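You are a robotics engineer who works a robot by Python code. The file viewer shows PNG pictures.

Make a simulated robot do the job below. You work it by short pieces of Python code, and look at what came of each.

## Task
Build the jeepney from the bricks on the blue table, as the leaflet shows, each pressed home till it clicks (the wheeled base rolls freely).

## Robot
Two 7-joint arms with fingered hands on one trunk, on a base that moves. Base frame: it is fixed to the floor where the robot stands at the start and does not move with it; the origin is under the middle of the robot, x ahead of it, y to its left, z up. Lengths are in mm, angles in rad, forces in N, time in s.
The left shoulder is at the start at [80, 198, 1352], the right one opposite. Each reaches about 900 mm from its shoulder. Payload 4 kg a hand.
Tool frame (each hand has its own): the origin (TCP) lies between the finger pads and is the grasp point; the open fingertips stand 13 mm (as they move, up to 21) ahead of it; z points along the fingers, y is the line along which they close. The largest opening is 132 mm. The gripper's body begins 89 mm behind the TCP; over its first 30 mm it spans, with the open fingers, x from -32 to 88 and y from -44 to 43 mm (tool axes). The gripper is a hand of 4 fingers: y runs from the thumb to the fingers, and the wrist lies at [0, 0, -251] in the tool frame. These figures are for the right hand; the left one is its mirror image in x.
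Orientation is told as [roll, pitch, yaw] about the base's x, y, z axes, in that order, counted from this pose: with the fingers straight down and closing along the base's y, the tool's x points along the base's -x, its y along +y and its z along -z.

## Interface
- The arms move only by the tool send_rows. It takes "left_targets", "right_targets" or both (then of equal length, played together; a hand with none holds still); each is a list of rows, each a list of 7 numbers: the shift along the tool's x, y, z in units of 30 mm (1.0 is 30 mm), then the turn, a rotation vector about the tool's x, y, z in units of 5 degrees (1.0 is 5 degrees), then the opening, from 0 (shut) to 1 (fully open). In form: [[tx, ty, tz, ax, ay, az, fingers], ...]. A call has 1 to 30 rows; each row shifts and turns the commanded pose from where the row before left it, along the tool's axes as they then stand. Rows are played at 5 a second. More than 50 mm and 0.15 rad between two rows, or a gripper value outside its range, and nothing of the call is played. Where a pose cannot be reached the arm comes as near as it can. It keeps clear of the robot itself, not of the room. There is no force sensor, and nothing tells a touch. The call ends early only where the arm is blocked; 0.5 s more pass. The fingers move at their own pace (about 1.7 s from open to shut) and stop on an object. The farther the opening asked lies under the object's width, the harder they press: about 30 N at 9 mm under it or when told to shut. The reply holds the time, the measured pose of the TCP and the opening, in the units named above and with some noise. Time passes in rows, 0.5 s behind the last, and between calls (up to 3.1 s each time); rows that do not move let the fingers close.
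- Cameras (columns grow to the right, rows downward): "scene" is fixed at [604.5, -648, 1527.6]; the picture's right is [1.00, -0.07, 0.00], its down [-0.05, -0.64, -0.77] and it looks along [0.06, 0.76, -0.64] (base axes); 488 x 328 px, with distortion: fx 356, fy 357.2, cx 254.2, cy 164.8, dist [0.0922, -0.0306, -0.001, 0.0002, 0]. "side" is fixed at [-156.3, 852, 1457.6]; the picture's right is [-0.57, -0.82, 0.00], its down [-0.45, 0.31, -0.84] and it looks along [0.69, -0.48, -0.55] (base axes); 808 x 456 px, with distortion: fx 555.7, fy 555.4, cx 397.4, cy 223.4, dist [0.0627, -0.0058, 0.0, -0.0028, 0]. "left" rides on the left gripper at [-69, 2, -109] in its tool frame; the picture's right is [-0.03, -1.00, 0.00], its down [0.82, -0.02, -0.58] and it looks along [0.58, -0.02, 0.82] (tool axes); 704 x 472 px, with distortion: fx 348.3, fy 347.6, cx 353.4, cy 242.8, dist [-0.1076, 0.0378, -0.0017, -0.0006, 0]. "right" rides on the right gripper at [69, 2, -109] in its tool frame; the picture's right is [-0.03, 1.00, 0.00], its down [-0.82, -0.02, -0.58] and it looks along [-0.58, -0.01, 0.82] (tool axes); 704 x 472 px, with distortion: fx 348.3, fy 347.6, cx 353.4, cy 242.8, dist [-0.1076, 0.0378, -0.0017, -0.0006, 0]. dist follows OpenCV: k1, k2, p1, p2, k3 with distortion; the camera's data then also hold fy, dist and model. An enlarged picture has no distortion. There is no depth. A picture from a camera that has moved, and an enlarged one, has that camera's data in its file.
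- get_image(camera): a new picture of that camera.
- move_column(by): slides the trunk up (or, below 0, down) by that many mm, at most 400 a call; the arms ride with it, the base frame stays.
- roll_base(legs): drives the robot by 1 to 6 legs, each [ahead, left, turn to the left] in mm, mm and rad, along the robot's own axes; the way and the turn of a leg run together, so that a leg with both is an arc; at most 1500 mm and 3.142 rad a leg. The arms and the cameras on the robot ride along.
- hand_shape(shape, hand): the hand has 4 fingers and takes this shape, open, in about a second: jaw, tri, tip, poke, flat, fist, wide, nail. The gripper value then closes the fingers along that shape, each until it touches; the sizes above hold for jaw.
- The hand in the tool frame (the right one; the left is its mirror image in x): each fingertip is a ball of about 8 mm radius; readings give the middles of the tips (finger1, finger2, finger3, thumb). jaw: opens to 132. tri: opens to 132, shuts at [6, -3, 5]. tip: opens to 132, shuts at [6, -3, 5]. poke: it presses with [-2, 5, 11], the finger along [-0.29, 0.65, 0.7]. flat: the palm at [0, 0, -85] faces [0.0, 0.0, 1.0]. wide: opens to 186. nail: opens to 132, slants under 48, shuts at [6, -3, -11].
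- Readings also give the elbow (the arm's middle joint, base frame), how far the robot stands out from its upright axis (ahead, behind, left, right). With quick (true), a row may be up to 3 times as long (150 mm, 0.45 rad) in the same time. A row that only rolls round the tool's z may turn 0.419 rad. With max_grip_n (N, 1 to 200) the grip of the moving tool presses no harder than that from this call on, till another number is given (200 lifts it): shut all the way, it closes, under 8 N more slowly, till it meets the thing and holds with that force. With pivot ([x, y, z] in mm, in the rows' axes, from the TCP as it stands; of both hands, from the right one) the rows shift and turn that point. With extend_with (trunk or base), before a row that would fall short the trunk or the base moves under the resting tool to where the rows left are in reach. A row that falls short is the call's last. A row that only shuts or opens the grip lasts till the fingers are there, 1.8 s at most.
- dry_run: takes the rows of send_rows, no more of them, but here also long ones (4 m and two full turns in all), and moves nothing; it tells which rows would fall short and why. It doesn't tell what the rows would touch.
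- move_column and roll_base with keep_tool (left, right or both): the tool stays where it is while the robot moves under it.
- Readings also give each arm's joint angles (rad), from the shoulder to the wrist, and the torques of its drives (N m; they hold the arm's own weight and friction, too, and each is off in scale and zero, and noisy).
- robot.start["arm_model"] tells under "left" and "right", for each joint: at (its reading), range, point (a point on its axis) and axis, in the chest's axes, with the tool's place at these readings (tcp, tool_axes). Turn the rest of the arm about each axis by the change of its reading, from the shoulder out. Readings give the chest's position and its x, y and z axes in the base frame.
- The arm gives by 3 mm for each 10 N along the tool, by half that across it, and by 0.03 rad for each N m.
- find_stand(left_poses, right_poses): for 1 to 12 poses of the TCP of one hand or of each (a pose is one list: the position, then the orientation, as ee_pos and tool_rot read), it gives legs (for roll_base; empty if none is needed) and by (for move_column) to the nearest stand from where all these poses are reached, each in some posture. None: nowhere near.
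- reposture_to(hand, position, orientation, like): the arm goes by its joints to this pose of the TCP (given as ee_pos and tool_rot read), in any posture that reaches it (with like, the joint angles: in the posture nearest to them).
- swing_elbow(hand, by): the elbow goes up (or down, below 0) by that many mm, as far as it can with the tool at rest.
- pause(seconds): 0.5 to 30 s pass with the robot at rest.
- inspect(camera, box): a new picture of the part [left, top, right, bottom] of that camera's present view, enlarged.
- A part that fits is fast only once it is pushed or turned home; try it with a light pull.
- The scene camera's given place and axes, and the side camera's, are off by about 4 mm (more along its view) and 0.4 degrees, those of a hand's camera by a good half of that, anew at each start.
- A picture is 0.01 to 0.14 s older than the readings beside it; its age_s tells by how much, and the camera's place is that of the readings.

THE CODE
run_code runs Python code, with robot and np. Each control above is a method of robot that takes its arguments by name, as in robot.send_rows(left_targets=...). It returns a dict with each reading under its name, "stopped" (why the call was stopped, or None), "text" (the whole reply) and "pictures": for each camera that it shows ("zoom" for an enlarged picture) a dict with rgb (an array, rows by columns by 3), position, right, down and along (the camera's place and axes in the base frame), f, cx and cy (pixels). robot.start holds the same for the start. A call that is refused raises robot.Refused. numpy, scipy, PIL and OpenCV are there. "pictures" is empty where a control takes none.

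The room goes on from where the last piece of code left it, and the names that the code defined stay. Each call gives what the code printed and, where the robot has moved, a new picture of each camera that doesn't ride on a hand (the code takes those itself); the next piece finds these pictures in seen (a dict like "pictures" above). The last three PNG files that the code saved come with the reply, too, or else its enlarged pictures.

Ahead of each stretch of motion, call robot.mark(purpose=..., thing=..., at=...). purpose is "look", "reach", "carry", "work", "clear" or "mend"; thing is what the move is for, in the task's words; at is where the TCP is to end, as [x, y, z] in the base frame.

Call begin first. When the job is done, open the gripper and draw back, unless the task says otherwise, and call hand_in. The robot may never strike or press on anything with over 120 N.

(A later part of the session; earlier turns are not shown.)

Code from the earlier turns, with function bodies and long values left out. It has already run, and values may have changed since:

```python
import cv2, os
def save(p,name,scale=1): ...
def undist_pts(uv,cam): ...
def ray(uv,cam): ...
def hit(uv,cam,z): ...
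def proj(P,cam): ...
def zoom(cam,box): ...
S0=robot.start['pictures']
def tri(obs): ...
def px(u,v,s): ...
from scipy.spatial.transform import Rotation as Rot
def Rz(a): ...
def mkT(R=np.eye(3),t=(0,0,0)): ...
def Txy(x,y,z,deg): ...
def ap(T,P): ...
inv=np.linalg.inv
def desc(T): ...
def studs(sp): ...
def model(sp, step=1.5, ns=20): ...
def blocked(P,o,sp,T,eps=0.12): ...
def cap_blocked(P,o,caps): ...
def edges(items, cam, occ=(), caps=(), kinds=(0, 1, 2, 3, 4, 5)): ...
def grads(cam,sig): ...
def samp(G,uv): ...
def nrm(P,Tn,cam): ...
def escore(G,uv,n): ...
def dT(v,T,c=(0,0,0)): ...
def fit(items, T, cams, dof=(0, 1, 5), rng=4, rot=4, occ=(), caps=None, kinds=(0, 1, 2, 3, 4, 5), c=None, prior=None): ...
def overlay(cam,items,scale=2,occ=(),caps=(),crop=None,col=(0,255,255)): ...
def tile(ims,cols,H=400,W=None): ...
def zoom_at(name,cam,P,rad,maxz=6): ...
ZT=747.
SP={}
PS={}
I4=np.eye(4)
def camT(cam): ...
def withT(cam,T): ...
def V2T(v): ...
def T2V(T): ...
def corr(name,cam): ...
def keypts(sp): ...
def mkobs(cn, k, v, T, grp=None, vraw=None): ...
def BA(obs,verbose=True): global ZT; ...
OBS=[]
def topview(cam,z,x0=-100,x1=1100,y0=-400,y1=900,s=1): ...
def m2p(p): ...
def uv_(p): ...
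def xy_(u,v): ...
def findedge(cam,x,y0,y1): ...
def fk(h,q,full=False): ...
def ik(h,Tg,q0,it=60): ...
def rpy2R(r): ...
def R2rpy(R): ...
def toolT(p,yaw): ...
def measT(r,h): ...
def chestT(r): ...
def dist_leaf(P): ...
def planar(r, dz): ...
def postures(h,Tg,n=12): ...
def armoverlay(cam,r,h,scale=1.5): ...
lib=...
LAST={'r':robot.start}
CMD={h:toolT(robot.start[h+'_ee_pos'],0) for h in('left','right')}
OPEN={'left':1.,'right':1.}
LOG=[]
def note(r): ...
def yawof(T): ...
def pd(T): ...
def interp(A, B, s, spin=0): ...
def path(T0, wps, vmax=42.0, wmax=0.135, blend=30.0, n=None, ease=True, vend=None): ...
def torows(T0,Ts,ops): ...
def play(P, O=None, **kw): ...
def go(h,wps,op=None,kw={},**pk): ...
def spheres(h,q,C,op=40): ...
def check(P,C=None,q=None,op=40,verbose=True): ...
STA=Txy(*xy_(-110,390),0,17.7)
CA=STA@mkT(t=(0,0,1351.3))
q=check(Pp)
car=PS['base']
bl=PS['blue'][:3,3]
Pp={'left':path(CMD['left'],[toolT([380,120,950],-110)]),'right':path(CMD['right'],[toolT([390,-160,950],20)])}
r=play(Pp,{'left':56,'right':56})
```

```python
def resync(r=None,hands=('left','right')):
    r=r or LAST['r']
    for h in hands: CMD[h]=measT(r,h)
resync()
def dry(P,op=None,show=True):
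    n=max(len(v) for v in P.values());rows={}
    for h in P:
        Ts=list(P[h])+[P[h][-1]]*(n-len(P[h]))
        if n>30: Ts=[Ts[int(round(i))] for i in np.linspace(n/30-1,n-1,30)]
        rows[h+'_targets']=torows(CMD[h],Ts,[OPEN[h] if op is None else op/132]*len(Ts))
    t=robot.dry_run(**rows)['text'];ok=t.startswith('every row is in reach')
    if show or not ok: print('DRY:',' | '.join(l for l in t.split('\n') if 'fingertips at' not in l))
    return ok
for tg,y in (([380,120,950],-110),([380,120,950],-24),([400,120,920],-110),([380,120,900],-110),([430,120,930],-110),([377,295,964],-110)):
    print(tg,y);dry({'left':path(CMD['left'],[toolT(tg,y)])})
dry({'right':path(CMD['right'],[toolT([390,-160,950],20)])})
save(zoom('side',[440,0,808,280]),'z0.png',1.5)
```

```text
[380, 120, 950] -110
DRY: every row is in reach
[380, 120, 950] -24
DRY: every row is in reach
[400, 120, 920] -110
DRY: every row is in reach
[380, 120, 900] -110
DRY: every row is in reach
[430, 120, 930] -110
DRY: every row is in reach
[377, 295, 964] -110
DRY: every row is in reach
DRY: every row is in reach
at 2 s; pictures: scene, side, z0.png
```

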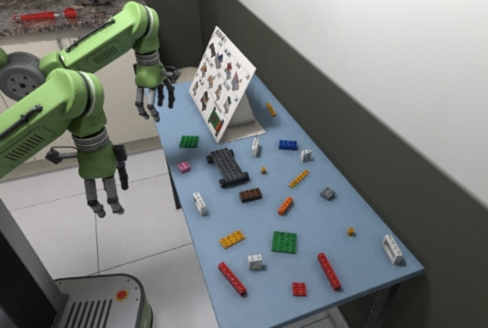

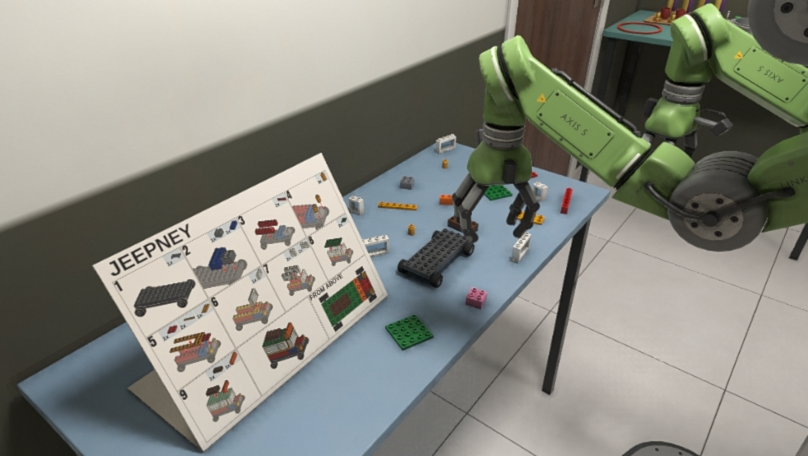

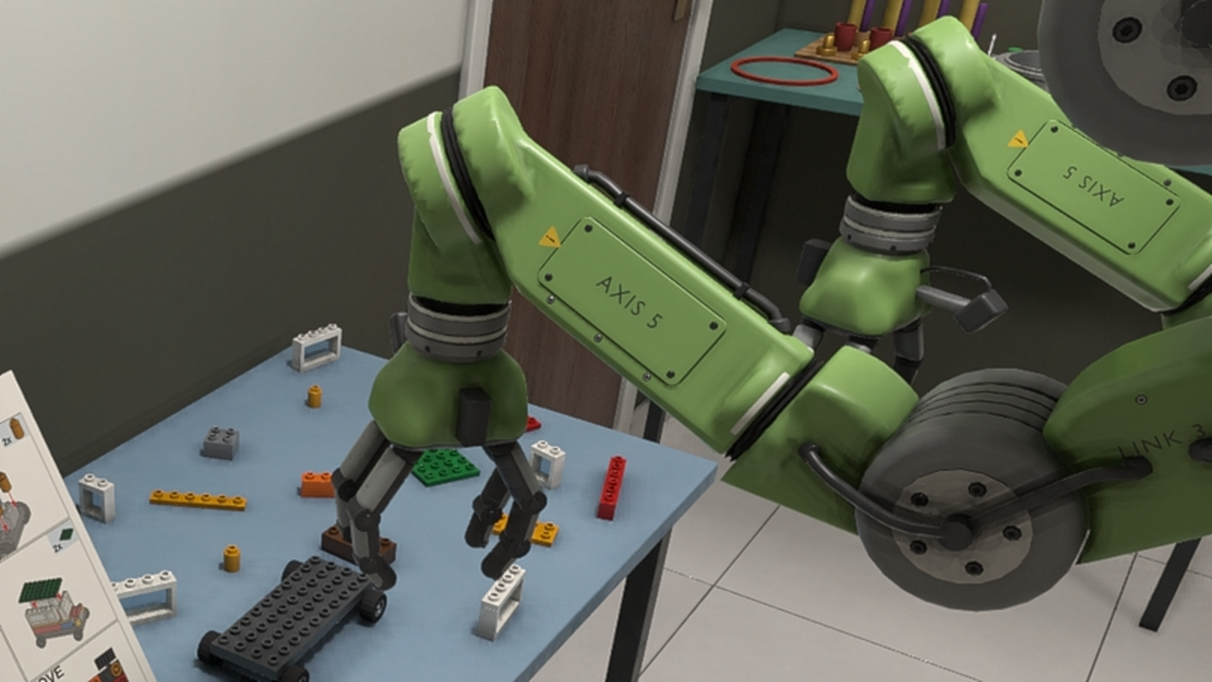

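```python
def play(P,O=None,**kw):
    O=O or {};n=max(len(v) for v in P.values());rows={};ops={}
    for h in P:
        P[h]=list(P[h])+[P[h][-1]]*(n-len(P[h]));o=O.get(h)
        o=[OPEN[h]]*n if o is None else ([o/132]*n if np.isscalar(o) else [x/132 for x in o]+[o[-1]/132]*(n-len(o)))
        ops[h]=o;rows[h]=torows(CMD[h],P[h],o)
    for i in range(0,n,30):
        r=note(robot.send_rows(**{h+'_targets':rows[h][i:i+30] for h in P},**kw));j=min(i+30,n)-1
        for h in P: CMD[h]=P[h][j];OPEN[h]=ops[h][j]
        if r['stopped']:
            resync(r,tuple(P));raise RuntimeError('stopped: '+r['stopped']+str({h:pd(measT(r,h)) for h in P}))
    for h in P: print(h,'at',pd(measT(r,h)),'err',pd(measT(r,h))-pd(CMD[h]),'w',r[h+'_gripper_width'],'t',r['clock'])
    return r
Pp={'left':path(CMD['left'],[toolT([415,230,935],-55),toolT([420,120,925],-110)])}
Pp['right']=path(CMD['right'],[toolT([420,-160,925],20)],n=len(Pp['left']))
check(Pp)
if dry(Pp):
    r=play(Pp)
    for h in('left','right'):
        p=robot.get_image(camera=h)['pictures'][h];print(T2V(inv(CMD[h])@camT(p)),T2V(inv(measT(r,h))@camT(p)),r[h+'_joint angles'])
    r=note(robot.roll_base(legs=[[338,8,0.309]]));print(r['text'])
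```

```text
{'leaf': 225.03, 'wall': 456.88, 'arms': 141.83, 'ik': 0.03, 'j7': 1.95} {'left': array([-0.22, -0.39,  0.97,  1.45,  1.19, -2.74,  1.06]), 'right': array([-0.11, -0.61,  1.33,  1.19,  2.19,  2.45,  0.38])}
DRY: every row is in reach
left at [ 419.8   119.1   924.8    -0.11    0.   -109.49] err [-0.2  -0.9  -0.2  -0.11  0.    0.51] w 55.6 t 5.3
right at [ 420.   -160.2   926.5    -0.06    0.11   20.  ] err [ 0.   -0.2   1.5  -0.06  0.11 -0.  ] w 55.5 t 5.3
[ -71.59    3.28 -109.4   -27.17   28.3   -88.78] [ -70.71    2.32 -109.6   -27.36   28.06  -88.33] [-0.227, -0.485, 1.141, 1.312, 1.056, -2.59, 0.942]
[  69.03    0.97 -109.2   -27.27  -27.96   88.29] [  69.18    1.04 -107.56  -27.4   -28.     88.28] [-0.112, -0.606, 1.311, 1.204, 2.183, 2.463, 0.377]
clock: 8.5
left_ee_pos: [699.6, 301.1, 925.6]
left_tool_rot: [0.002, 0.003, -1.61]
left_gripper_width: 55.6
left_shape: jaw
left_fingertips: [[-17.6, 36.2, 5.3], [17.4, 36.0, 5.0], [17.6, -36.1, 5.8], [-17.9, -35.7, 5.1]]
left_joint angles: [-0.229, -0.485, 1.134, 1.321, 1.049, -2.585, 0.932]
left_joint torques: [-0.3, 6.58, 10.66, 6.24, 0.0, -0.04, 0.03]
left_elbow: [402.1, 278.5, 1090.9]
right_ee_pos: [781.7, 33.5, 925.2]
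right_tool_rot: [0.001, 0.004, 0.656]
right_gripper_width: 55.5
right_shape: jaw
right_fingertips: [[17.9, 36.9, 4.8], [-18.2, 36.8, 5.9], [-19.0, -35.8, 5.7], [18.2, -34.4, 4.8]]
right_joint angles: [-0.11, -0.611, 1.314, 1.208, 2.183, 2.464, 0.374]
right_joint torques: [-0.01, 6.43, 13.17, 6.92, -0.07, -0.08, 0.01]
right_elbow: [505.3, -87.4, 1110.1]
trunk travel left (down, up): [-762.0, 78.0]
robot x, y, heading: [334.0, 57.6, 0.308]
stands out: [494.0, 275.0, 280.0, 275.0]
chest position: [335.6, 61.4, 1352.6]
chest axes: [[0.9532, 0.3025, -0.002], [-0.3025, 0.9532, 0.0], [0.0019, 0.0006, 1.0]]
at 8 s; pictures: scene, side
```

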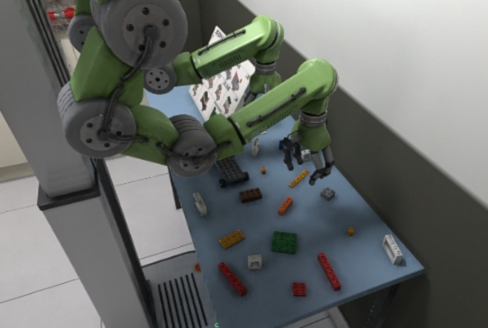

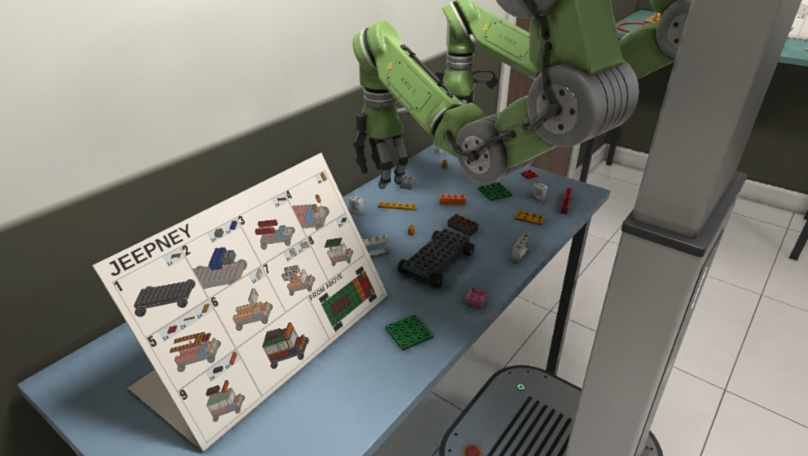

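```python
MS={'left':[np.array([-70.67,1.38,-108.38,-27.36,28.14,-88.42]),np.array([-70.71,2.32,-109.6,-27.36,28.06,-88.33]),T2V(inv(measT(robot.start,'left'))@camT(S0['left']))],
    'right':[np.array([69.42,1.11,-109.2,-27.39,-28.03,88.2]),np.array([69.18,1.04,-107.56,-27.4,-28.,88.28]),T2V(inv(measT(robot.start,'right'))@camT(S0['right']))]}
MSt={'left':None,'right':None};RAW={}
def MOUNT(h): return V2T(np.mean(MS[h],0))
def pic(h):
    p=robot.get_image(camera=h)['pictures'][h];RAW[h]=p
    if h in MS and MSt[h]!=LAST['r']['clock']:
        MSt[h]=LAST['r']['clock'];MS[h].append(T2V(inv(measT(LAST['r'],h))@camT(p)))
    return p
def toolnow(h): return camT(pic(h))@inv(MOUNT(h))
def fingercaps(h,Tt=None):
    r=LAST['r'];Tt=toolnow(h) if Tt is None else Tt;caps=[]
    for t in np.array(r[h+'_fingertips']):
        sy=np.sign(t[1]) if abs(t[1])>1 else 1;root=np.array([18*np.sign(t[0]),sy*28,-90.])
        kn=np.array([t[0]*.6+root[0]*.4,t[1]+sy*np.interp(abs(t[1]),[8,74],[22,-2]),-35.])
        for s in np.linspace(0,1,8): caps.append((ap(Tt,t+(kn-t)*s),9.5+2.5*s))
        for s in np.linspace(0,1,8)[1:]: caps.append((ap(Tt,kn+(root-kn)*s),13))
    return caps
def view(cn,P,rad,maxz=6):
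    raw=pic(cn);v=zoom_at(cn,corr(cn,raw),P,rad,maxz);return corr(cn,v),v
for h in('left','right'): CMD[h]=toolnow(h);print(pd(CMD[h]),np.std(MS[h],0))
save(RAW['left'],'z0.png',1.5);save(RAW['right'],'z1.png',1.5)
```

```text
[699.21 301.28 925.17   0.1    0.16 -92.25] [0.19 1.04 0.52 0.01 0.03 0.09]
[781.4   34.28 925.21  -0.     0.14  37.63] [0.3  0.5  0.82 0.03 0.06 0.07]
at 8 s; pictures: z0.png, z1.png
```

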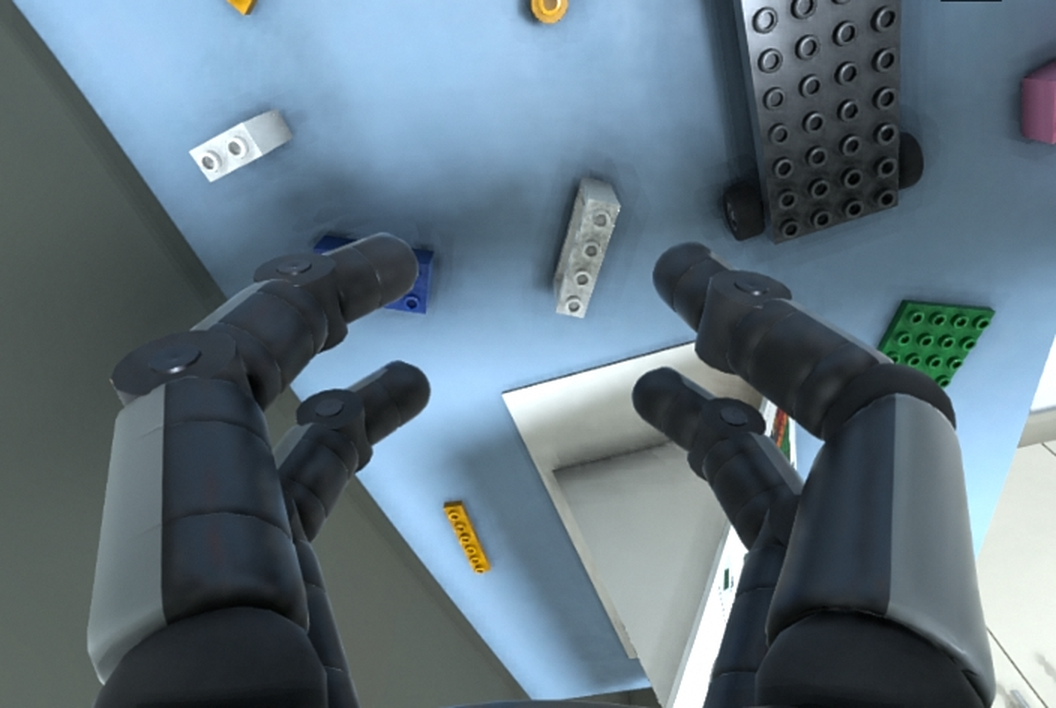

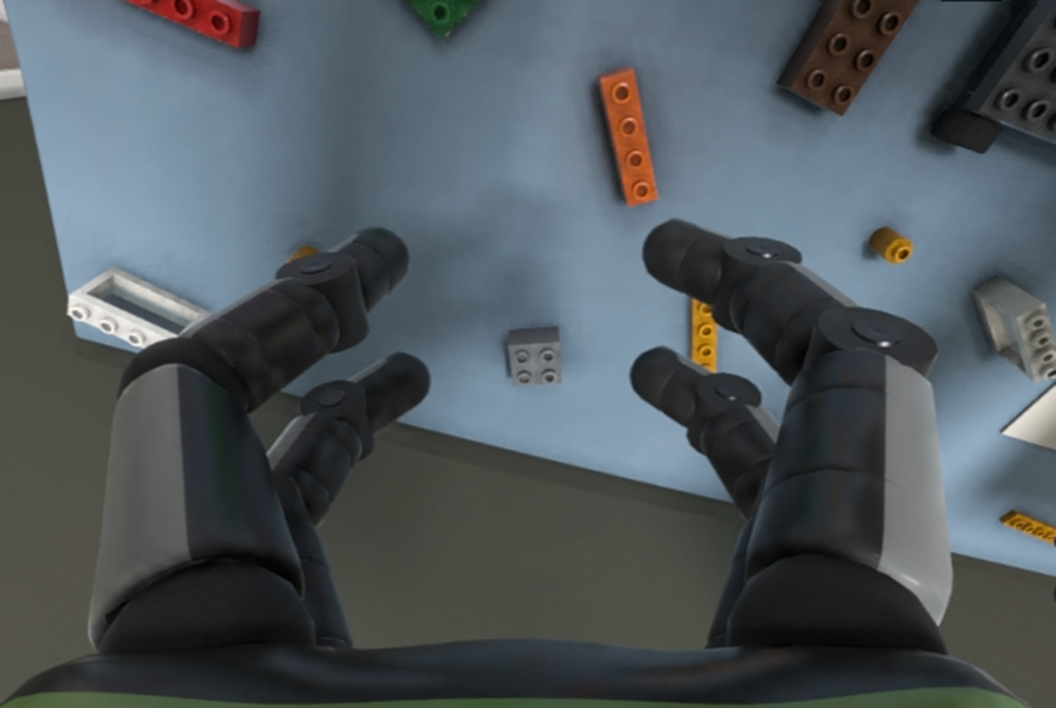

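```python
def hit_tool(h,uv,x,cam=None):
    cam=corr(h,cam or RAW[h]);Ti=inv(camT(RAW[h])@inv(MOUNT(h)));o=ap(Ti,cam['position']);d=ray(uv,cam)@Ti[:3,:3].T
    return o+d*((x-o[0])/d[:,:1])
print(hit_tool('right',[px(762,250,1.5),px(878,330,1.5),px(316,265,1.5)],28),hit_tool('right',[px(731,390,1.5),px(333,396,1.5)],-8.5))
print(hit_tool('right',[px(677,254,1.5),px(374,262,1.5)],18),hit_tool('right',[px(657,375,1.5),px(402,381,1.5)],-18))
def measure(cn,k,rng=3,rot=0,dof=(0,1,2,5),add=True,grp=None,pad=14):
    c=ap(PS[k],[0,0,SP[k][2]/2]);v,vr=view(cn,c,SP[k][0]*8+pad)
    caps=[fingercaps(cn)] if cn in MS else None
    T,s=fit([(SP[k],I4)],PS[k],[v],dof=(0,1,5),rng=rng,rot=rot,caps=caps)
    T2,s=fit([(SP[k],I4)],T,[v],dof=dof,rng=0,caps=caps)
    print(cn,k,(desc(T)-desc(PS[k]))[[0,1,5]],(desc(T2)-desc(PS[k]))[[0,1,2,5]],round(s,2))
    if add and s>1.0: OBS.append(mkobs(cn,k,v,T2,grp=(cn+str(LAST['r']['clock']) if cn in MS else None),vraw=vr))
    return T,overlay(v,[(SP[k],T2)],1.5,caps=caps[0] if caps else (),crop=30)
ims=[]
for cn,ks in (('left',['base','w2a','w4b','y6b','greenA']),('right',['grey','orange','brown','lampA','w4c'])):
    for k in ks: ims.append(measure(cn,k,rng=4.5)[1])
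save(tile(ims,5,340),'z0.png')
```

```text
[[ 28.    47.8  -11.73]
 [ 28.    55.08 -43.37]
 [ 28.   -43.48 -14.13]] [[ -8.5   48.31 -11.86]
 [ -8.5  -49.87 -11.09]]
[[ 18.    36.29   9.55]
 [ 18.   -39.19   9.09]] [[-18.    34.91   7.69]
 [-18.   -37.72   7.3 ]]
left base [0.22 0.77 0.01] [0.61 0.67 0.73 0.03] 1.55
left w2a [0.63 1.47 0.12] [0.62 1.47 0.02 0.12] 1.62
left w4b [0.24 1.04 0.05] [0.28 0.86 0.42 0.08] 1.26
left y6b [-0.11  1.74  0.14] [-0.21  1.07  0.49  0.13] 1.55
left greenA [-0.01  0.48  0.07] [0.06 0.43 0.08 0.06] 1.28
right grey [-1.05  0.99  0.15] [-1.06  0.99  0.01  0.15] 1.22
right orange [-1.04  0.93  0.06] [-1.03  0.95 -0.1   0.05] 1.31
right brown [-0.85  0.65  0.16] [-0.88  0.7  -0.11  0.16] 1.26
right lampA [-1.03  0.79 -0.09] [-1.42  3.55 -3.17 -0.17] 1.4
right w4c [-1.25  1.33 -0.22] [ 0.51  0.52 -1.71 -0.19] 0.95
at 8 s; pictures: z0.png
```

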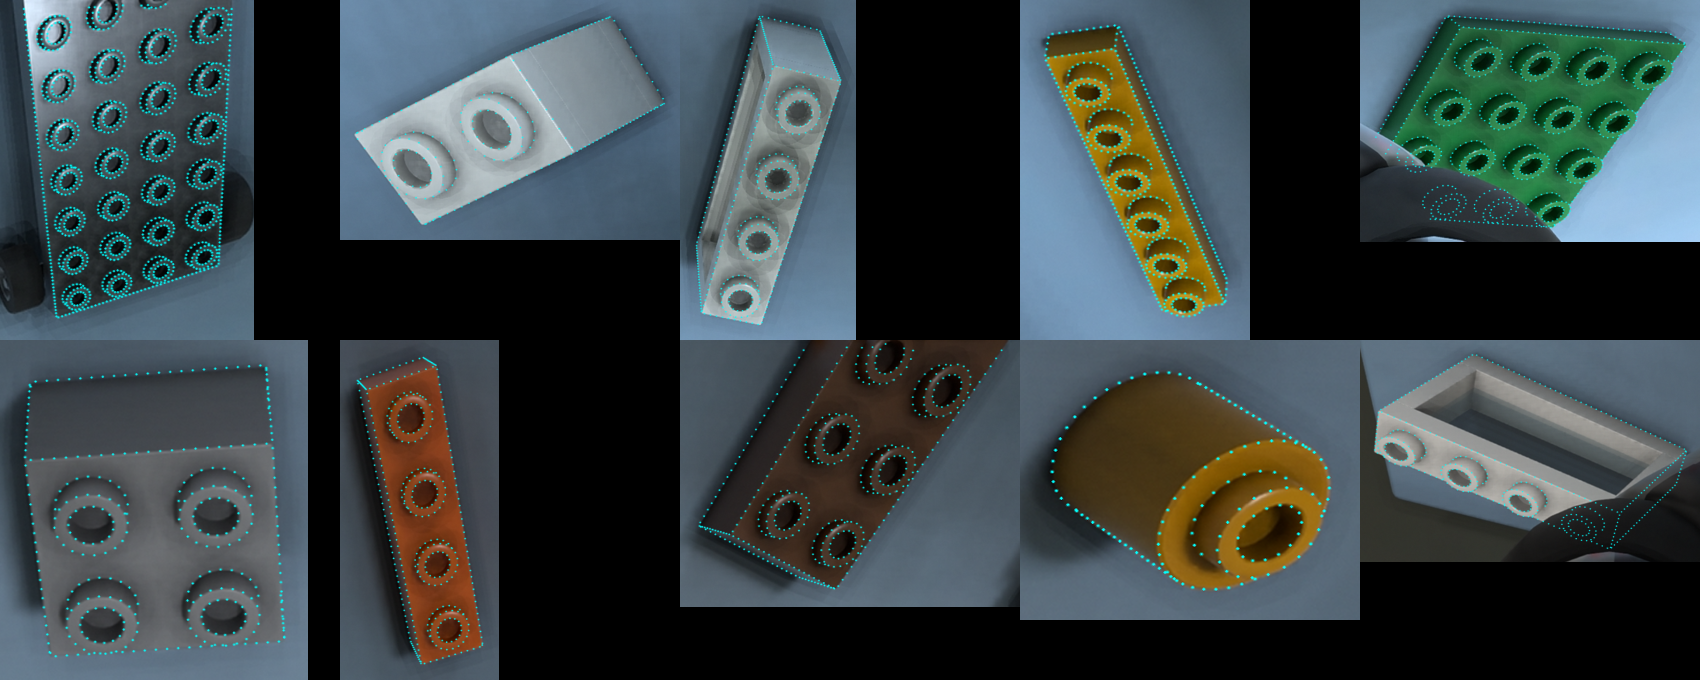

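```python
BA(OBS)
def fingercaps(h,Tt=None):
    r=LAST['r'];Tt=toolnow(h) if Tt is None else Tt;caps=[]
    for i,t in enumerate(np.array(r[h+'_fingertips'])):
        sy=1 if i<2 else -1;sx=(1 if i in(0,3) else -1)*(1 if h=='right' else -1);ay=t[1]*sy
        root=np.array([18*sx,sy*32,-92.])
        d=np.array([t[0]*.85+root[0]*.15,t[1]+sy*np.interp(ay,[8,36,74],[18,12,0]),t[2]-17])
        kn=np.array([t[0]*.55+root[0]*.45,sy*np.interp(ay,[8,36,74],[42,56,66]),-43.])
        for s in np.linspace(0,1,5): caps.append((ap(Tt,t+(d-t)*s),9.3+2*s))
        for s in np.linspace(0,1,6)[1:]: caps.append((ap(Tt,d+(kn-d)*s),11.5+1.5*s))
        for s in np.linspace(0,1,8)[1:]: caps.append((ap(Tt,kn+(root-kn)*s),14))
    return caps
def up(T,dz): return mkT(t=(0,0,dz))@T
def F(v): return [float(x) for x in v]
bl=PS['blue'];G=toolT([bl[0,3],bl[1,3],ZT+18.5],desc(bl)[5]-180)
robot.mark(purpose='reach',thing='blue 2x4 brick',at=F(G[:3,3]))
P={'left':path(CMD['left'],[up(G,60),G])}
check(P,op=52)
if dry(P): r=play(P,{'left':52})
print(pd(toolnow('left'))-pd(G))
T,im=measure('left','blue');save(im,'z0.png');save(RAW['left'],'z1.png',1.5)
print(desc(inv(toolnow('left'))@T))
```

```text
<string>:36: RuntimeWarning: invalid value encountered in sqrt
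scene [-1.43  3.65 -5.35  0.03 -0.27  0.02] +- [1.36 1.24 1.13 0.03 0.06 0.05]
side [ 3.64 -3.77  1.31  0.01 -0.2  -0.04] +- [1.32 1.29 1.05 0.02 0.07 0.04]
left [-1.74 -2.19  1.04  0.01 -0.   -0.18] +- [0.51 0.91 1.21 0.07 0.08 0.08]
right [-0.67  0.95 -1.84 -0.04 -0.05 -0.03] +- [0.6  0.92 1.25 0.05 0.07 0.07]
ZT 748.8 1.4 dh 0.07 rms 0.30043849258990146 [] pos sd [0.45 0.46]
{'leaf': 58.35, 'wall': 68.54, 'arms': 143.51, 'ik': 0.0, 'j7': 1.32} {'left': array([-0.12,  0.24,  0.19,  1.15,  0.62, -1.92, -1.32])}
DRY: every row is in reach
left at [790.   357.1  768.7    0.06   0.06 169.48] err [-0.67 -1.61  1.4   0.06  0.06 -0.11] w 52.8 t 12.2
[ 0.81 -3.41  1.29  0.03  0.   -0.16]
left blue [ 1.56 -2.41 -0.07] [ 1.38 -2.39  0.32 -0.02] 1.13
[   0.56   -1.13   19.79 -179.97   -0.     -0.09]
at 12 s; pictures: scene, side, z0.png, z1.png
```

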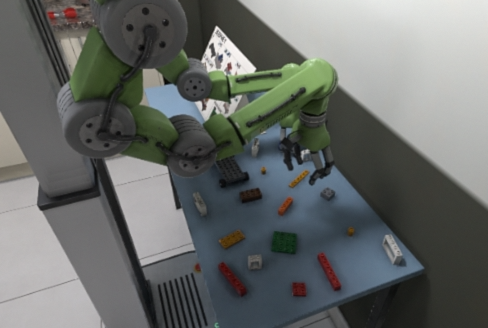

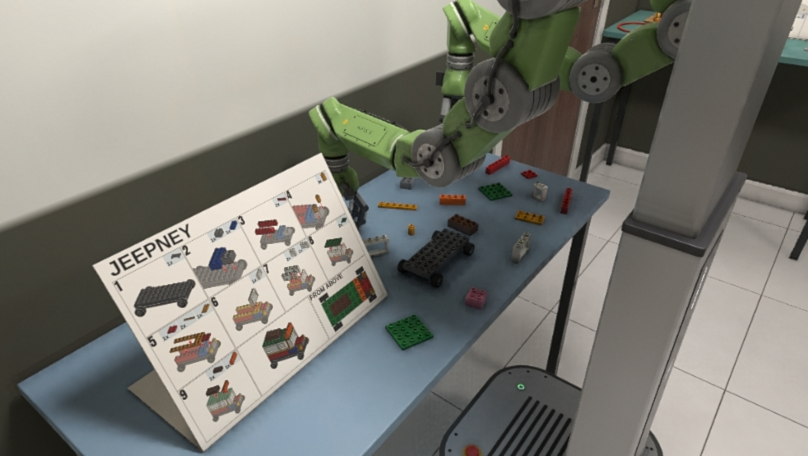

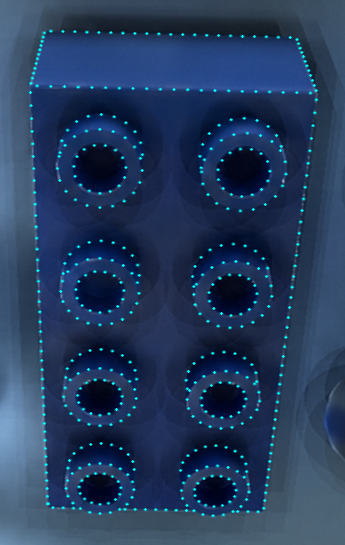

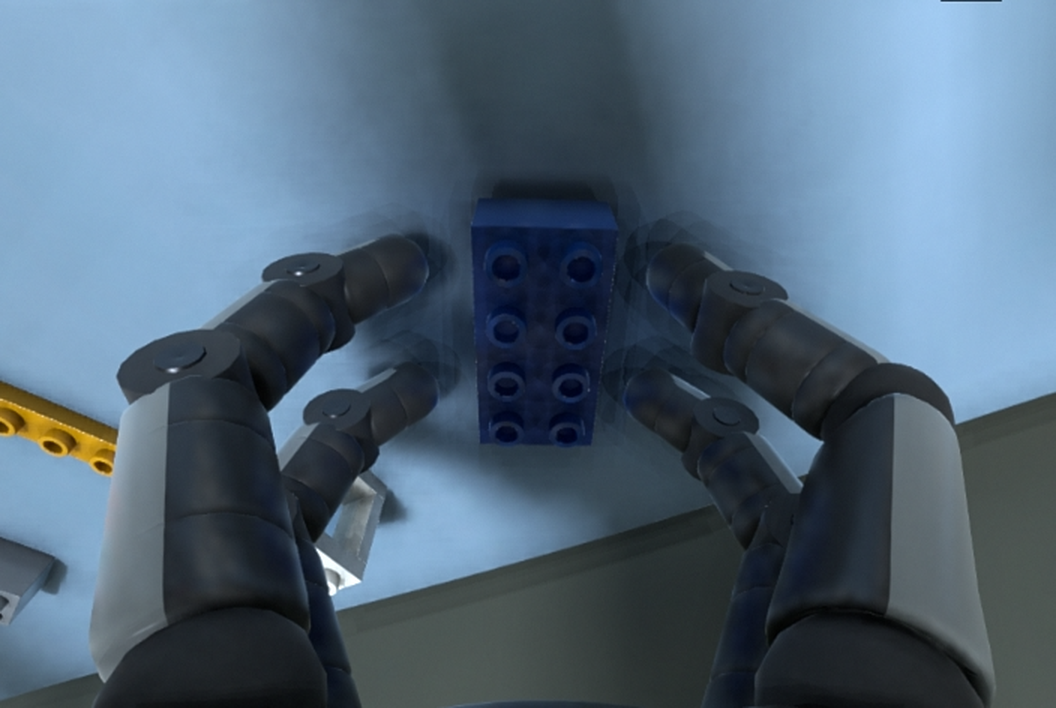

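```python
for i in range(3):
    p=robot.get_image(camera='left');print(p['pictures']['left']['position'],p['pictures']['left']['along'],p['pictures']['left']['age_s'],p['text'][:80])
print(np.array(MS['left']));print(np.array(MS['right']))
r=LAST['r'];print(pd(chestT(r)@fk('left',r['left_joint angles'])),r['chest position'],r['robot x, y, heading'])
ims=[measure('left',k,rng=4.5,add=False)[1] for k in('y6a','grey')]
ims+=[measure('right',k,rng=3,add=False)[1] for k in('orange','grey')]
print(pd(toolnow('right'))-pd(CMD['right']))
save(tile(ims,4,340),'z0.png')
```

```text
[722.4 366.9 877.3] [ 0.57 -0.09 -0.82] 0.017 taken
[722.4 366.9 877.3] [ 0.57 -0.09 -0.82] 0.017 taken
[722.4 366.9 877.3] [ 0.57 -0.09 -0.82] 0.017 taken
[[ -70.67    1.38 -108.38  -27.36   28.14  -88.42]
 [ -70.71    2.32 -109.6   -27.36   28.06  -88.33]
 [ -70.31   -0.51 -108.63  -27.34   28.13  -88.17]
 [ -70.32    0.59 -108.31  -27.32   28.12  -88.3 ]
 [ -68.14    2.81 -108.67  -27.27   28.07  -88.25]]
[[  69.42    1.11 -109.2   -27.39  -28.03   88.2 ]
 [  69.18    1.04 -107.56  -27.4   -28.     88.28]
 [  70.      0.79 -109.8   -27.34  -28.03   88.34]
 [  69.44    2.11 -108.72  -27.42  -28.15   88.17]]
[788.85 358.06 769.61   0.02   0.05 169.47] [335.4, 61.2, 1352.6] [333.9, 57.5, 0.308]
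left y6a [ 1.7  -2.99  0.47] [ 1.96 -3.52 -0.37  0.48] 1.84
left grey [ 2.25 -3.49 -0.26] [ 1.79 -2.74  0.35 -0.04] 1.58
right orange [-0.15  0.22  0.05] [-0.15  0.25 -0.12  0.05] 1.3
right grey [-0.24  0.21 -0.01] [ 0.02  0.41 -0.47  0.02] 1.19
[-0.32 -0.41  0.15 -0.02 -0.03 -0.  ]
at 12 s; pictures: z0.png
```

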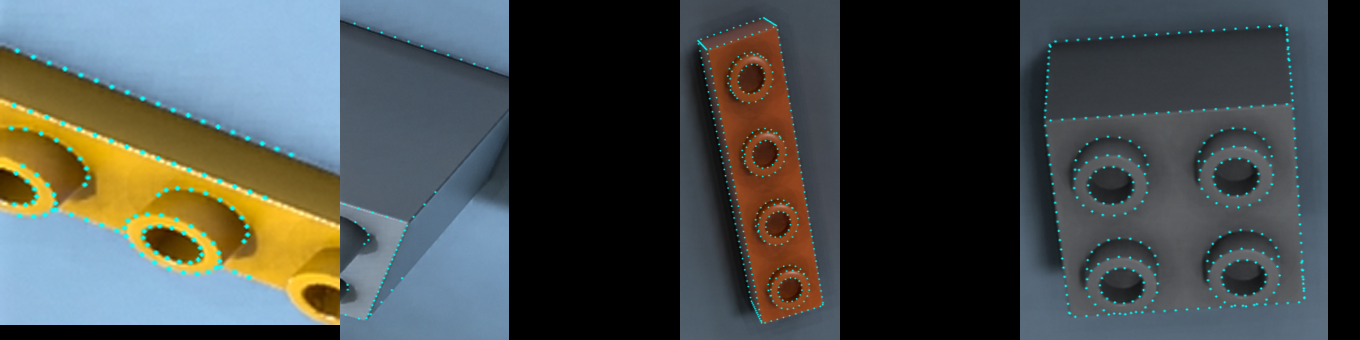

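```python
def MOUNT(h):
    s=1 if h=='right' else -1;return V2T(np.array([69.45*s,1.55,-108.8,-27.36,-28.07*s,88.28*s]))
src=open('lib2.py').read().replace('[.4,.4,.4,.06,.06,.06]','[1.,1.,.8,.08,.08,.08]').replace('sd=np.sqrt(np.diag(','sd=np.sqrt(np.abs(np.diag(').replace('s.jac.T@s.jac)))','s.jac.T@s.jac))))');open('lib2.py','w').write(src);exec(src)
def grip(h,op,**kw): return play({h:[CMD[h]]},{h:op},**kw)
r=grip('left',0)
print(r['left_fingertips'])
def held(h,k,Tin,rng=2.3,rot=0,dof=(0,1,2,3,4,5),pad=10):
    # pose of part k in the tool frame
    Tt=toolnow(h);T=Tt@Tin;v,vr=view(h,ap(T,[0,0,SP[k][2]*.8]),SP[k][0]*7+pad);caps=[fingercaps(h,Tt)]
    T,s=fit([(SP[k],I4)],T,[v],dof=dof,rng=rng,rot=rot,caps=caps);T,s=fit([(SP[k],I4)],T,[v],dof=dof,rng=0,caps=caps)
    Tin=inv(Tt)@T;print(k,'in hand',Tin[:3,3],T2V(mkT(Tin[:3,:3]@np.diag([1,-1,-1.])))[3:] if Tin[0,0]>.7 else desc(Tin)[3:],round(s,2))
    return Tin,overlay(v,[(SP[k],T)],1.5,caps=caps[0])
HIN=inv(toolnow('left'))@T
HIN,im=held('left','blue',HIN);save(im,'z0.png');save(RAW['left'],'z1.png',1.5)
```

```text
left at [790.   357.2  768.9    0.06   0.11 169.6 ] err [-0.67 -1.51  1.6   0.06  0.11  0.  ] w 28.4 t 13.7
[[-17.9, 20.1, 3.9], [17.8, 20.4, 4.1], [18.0, -21.3, 4.0], [-18.2, -21.1, 5.5]]
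blue in hand [ 0.86  0.91 18.85] [-0.3   0.12 -0.4 ] 1.29
at 14 s; pictures: scene, side, z0.png, z1.png
```

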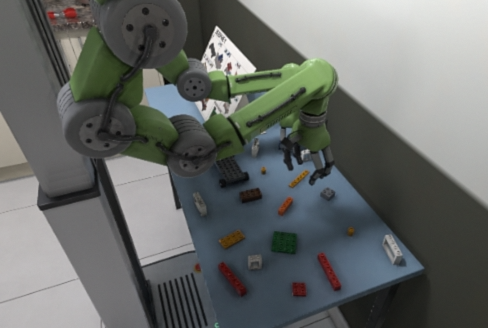

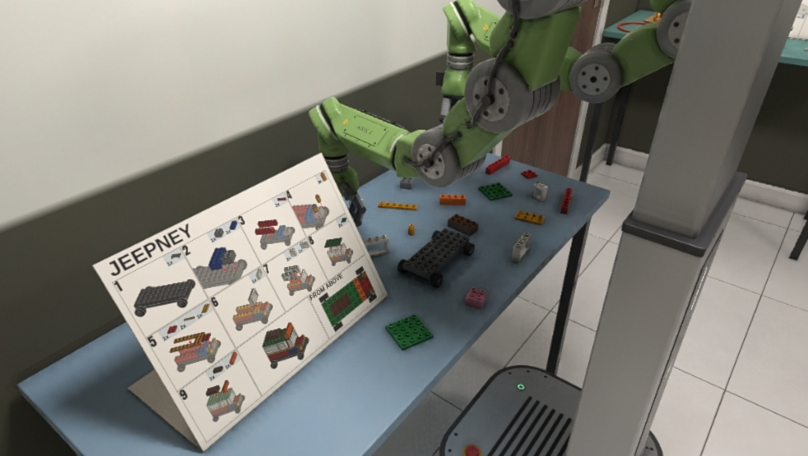

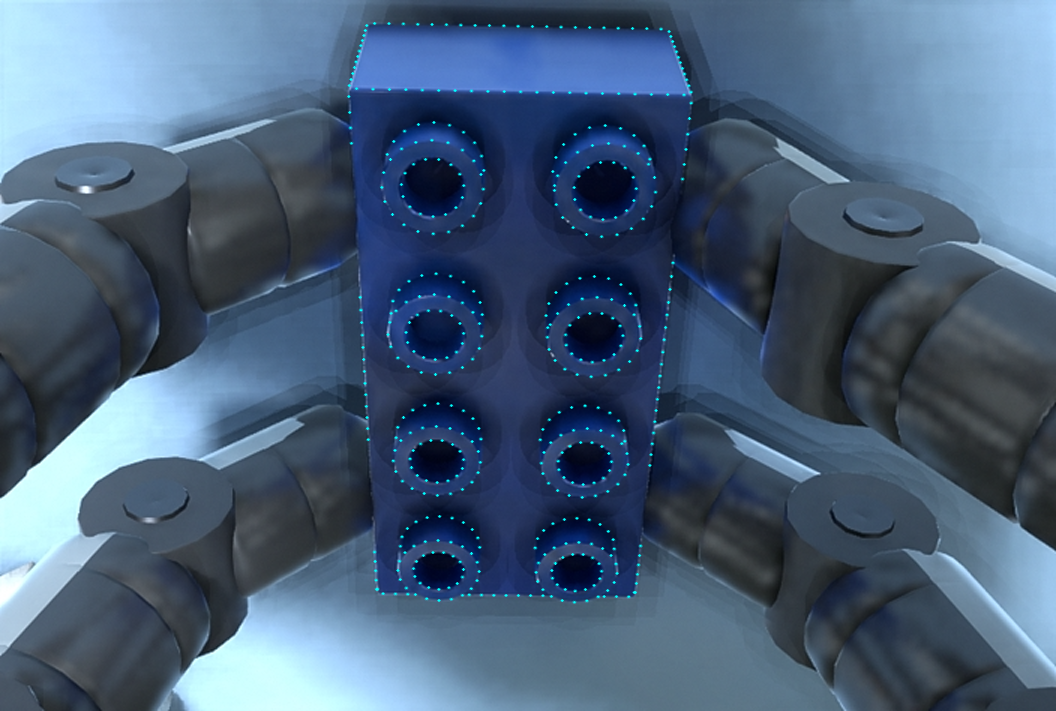

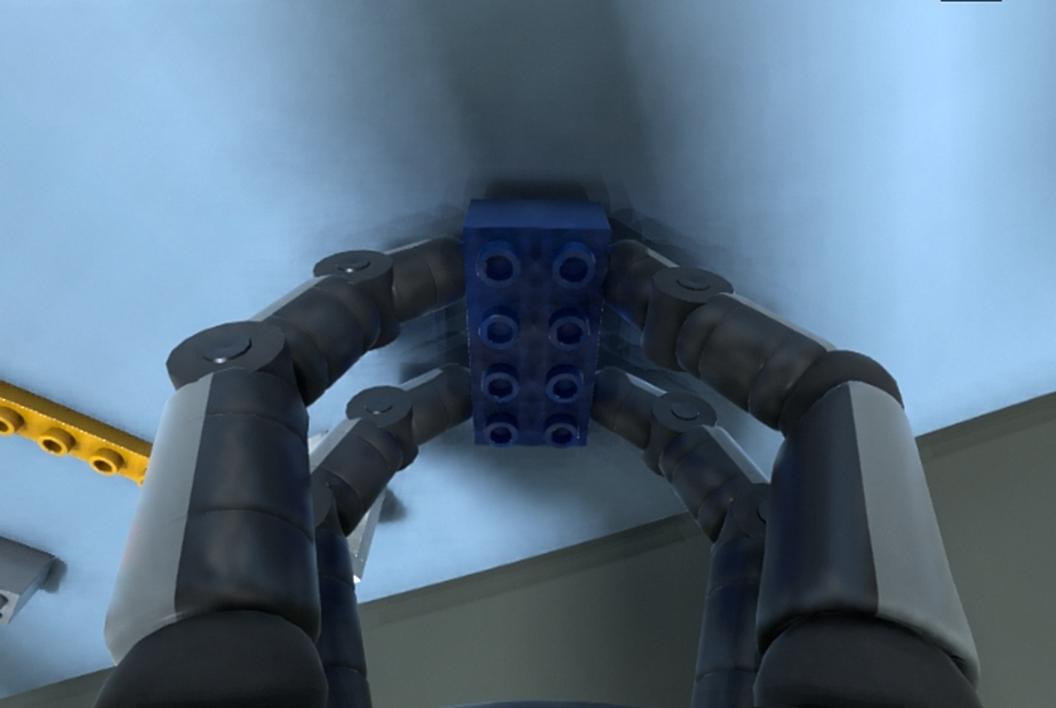

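```python
DK=32.
TG={'blue':Txy(32,0,DK,90),'grey':Txy(64,0,DK,0)}
BUILT=[(SP['base'],I4)]
CAR=PS['base'].copy()
def target(k,yaw,HIN,car=None):
    car=CAR if car is None else car;best=None
    n=4 if SP[k][0]==SP[k][1] else 2
    for i in range(n):
        Tr=TG[k]@Txy(0,0,0,360/n*i);G=car@Tr@inv(HIN);d=abs((yawof(G)-yaw+180)%360-180)
        if best is None or d<best[0]: best=(d,G,Tr)
    TG[k]=best[2];return best[1]
def relmeas(h,k,HIN,rng=3,rad=75,show=True):
    # measures the held part and the car in this hand's camera; returns HIN, car in tool frame
    global CAR
    HIN,im1=held(h,k,HIN,rng=1.5)
    Tt=toolnow(h);c=ap(CAR@TG[k],[0,0,0]);v,vr=view(h,c,rad);caps=[fingercaps(h,Tt)];occ=[(SP[k],Tt@HIN)]
    cc=TG[k][:3,3]
    T,s=fit(BUILT,CAR,[v],dof=(0,1,5),rng=rng,rot=0,occ=occ,caps=caps,c=cc)
    T,s=fit(BUILT,T,[v],dof=(0,1,2,5),rng=0,occ=occ,caps=caps,c=cc)
    T6,s6=fit(BUILT,T,[v],dof=(0,1,2,3,4,5),rng=0,occ=occ,caps=caps,c=cc)
    e=T2V(inv(T@TG[k])@Tt@HIN);e6=T2V(inv(T6@TG[k])@Tt@HIN)
    print('car moved',T2V(inv(CAR)@T),round(s,2),'\npart vs seat',e,'\n       (6dof)',e6,round(s6,2))
    im2=overlay(v,[(sp,T@Tr) for sp,Tr in BUILT]+occ,1.5,caps=caps[0])
    if show: save(im2,'z0.png')
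    return HIN,inv(Tt)@T,T
G=target('blue',-160,HIN);print(pd(G))
robot.mark(purpose='carry',thing='blue 2x4 brick',at=F(G[:3,3]))
A=CMD['left'];P={'left':path(A,[up(A,85),up(G,55),up(G,12)])}
check(P,op=32)
if dry(P): r=play(P)
HIN,CinT,Tc=relmeas('left','blue',HIN,rng=4.5)
```

```text
[ 581.89  217.24  799.72   -0.3    -0.12 -160.28]
{'leaf': 60.24, 'wall': 68.54, 'arms': 156.68, 'ik': 0.02, 'j7': 1.29} {'left': array([-0.55, -0.64,  0.61,  1.76,  0.75, -2.16, -0.24])}
DRY: every row is in reach
left at [ 580.9   216.5   812.5    -0.34   -0.34 -160.26] err [-0.99 -0.74  0.78 -0.04 -0.22  0.03] w 28.6 t 16.3
blue in hand [ 0.85  1.24 18.12] [ 0.54  0.06 -0.55] 1.68
car moved [ 1.62 -0.51 -0.06  0.    0.   -0.04] 1.42 
part vs seat [-2.11 -1.73 12.27  0.85  0.19  0.22] 
       (6dof) [-2.09 -1.75 12.19  0.9   0.28  0.23] 1.42
at 16 s; pictures: scene, side, z0.png
```

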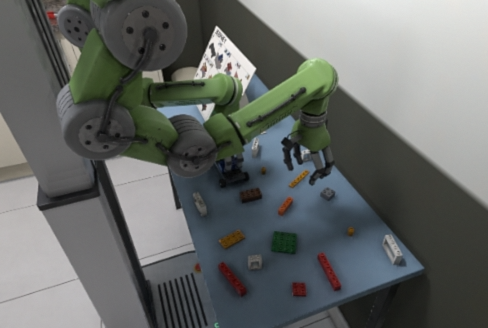

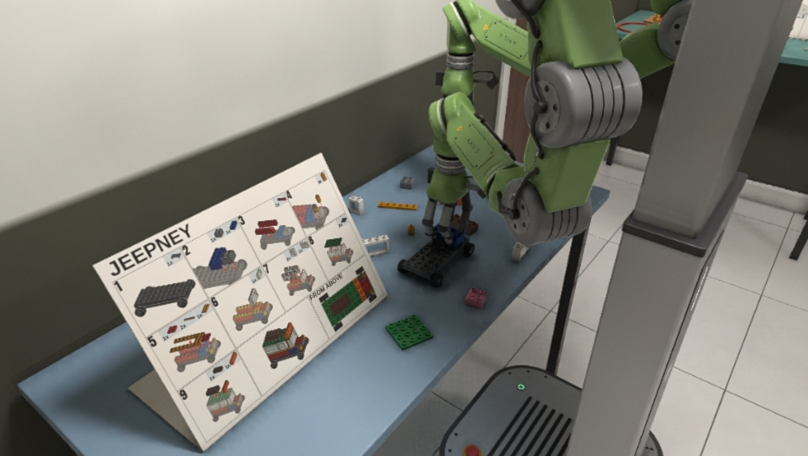

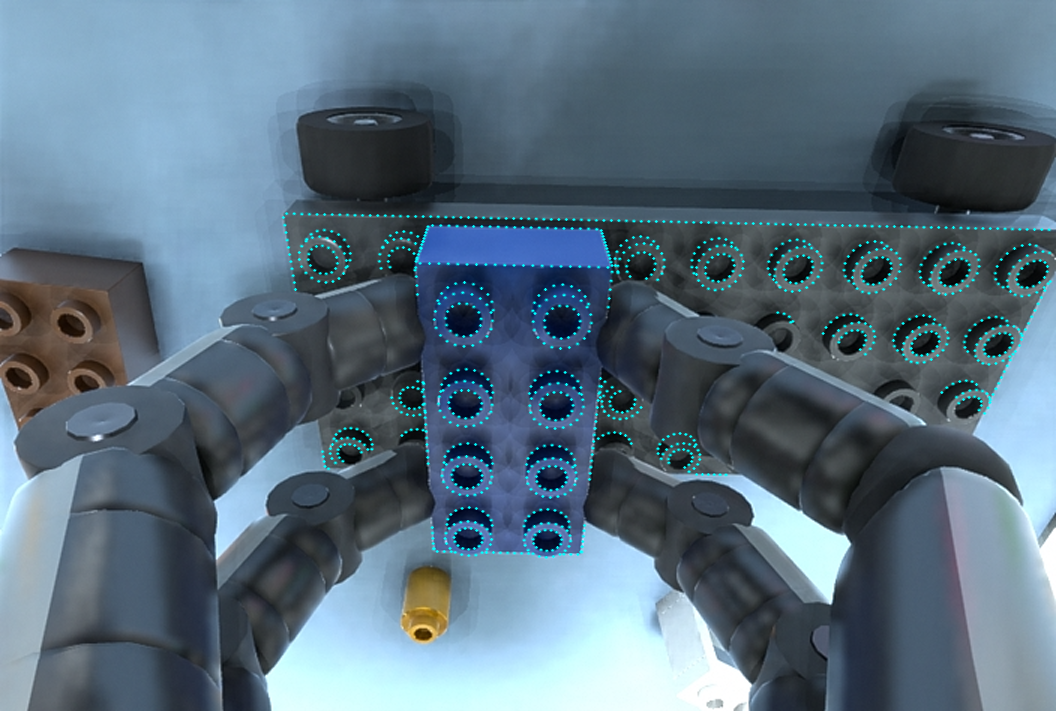

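```python
def seat(h,k,dz,off=(0,0),level=True):
    # commanded pose that puts the part dz above its seat
    Dl=CinT@TG[k]@mkT(t=(off[0],off[1],dz))@inv(HIN)
    return CMD[h]@Dl
def fixedcheck(k,e_guess,cams=('scene','side'),caps=(),rad=70,rng=1.5):
    vs=[view(c,ap(CAR@TG[k],[0,0,5]),rad)[0] for c in cams];cp=[caps]*len(vs)
    Tp=CAR@TG[k]@V2T(e_guess)
    T,s=fit(BUILT,CAR,vs,dof=(0,1,5),rng=rng,rot=0,occ=[(SP[k],Tp)],caps=cp,c=TG[k][:3,3])
    Tp=T@TG[k]@V2T(e_guess)
    Tp,s2=fit([(SP[k],I4)],Tp,vs,dof=(0,1,2,3,4,5),rng=0,occ=[(sp,T@Tr) for sp,Tr in BUILT],caps=cp)
    print('fixed cams: car',T2V(inv(CAR)@T),round(s,2),'part vs seat',T2V(inv(T@TG[k])@Tp),round(s2,2))
    return [overlay(v,[(sp,T@Tr) for sp,Tr in BUILT]+[(SP[k],Tp)],1.5,caps=caps) for v in vs],vs
r=go('left',[seat('left','blue',6)],vmax=4)
HIN,CinT,Tc=relmeas('left','blue',HIN)
ims,vs=fixedcheck('blue',T2V(inv(CinT@TG['blue'])@HIN),caps=fingercaps('left'))
save(tile(ims,2,600,900),'z1.png')
```

```text
left at [ 582.7   218.5   805.2     0.46    0.11 -160.2 ] err [-0.44 -1.34 -0.23 -0.08  0.04  0.3 ] w 28.6 t 17.0
blue in hand [ 0.86  1.19 18.15] [ 0.69  0.08 -0.61] 1.68
car moved [ 1.14 -0.37 -0.03  0.    0.    0.08] 1.36 
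part vs seat [-0.07  0.55  5.22  0.18 -0.16  0.22] 
       (6dof) [-0.04  0.51  5.15  0.27 -0.09  0.26] 1.36
fixed cams: car [ 0.03 -0.03  0.    0.    0.   -0.01] 1.08 part vs seat [-0.17  0.53  5.25  0.36 -0.18  0.35] 1.2
at 17 s; pictures: scene, side, z0.png, z1.png
```

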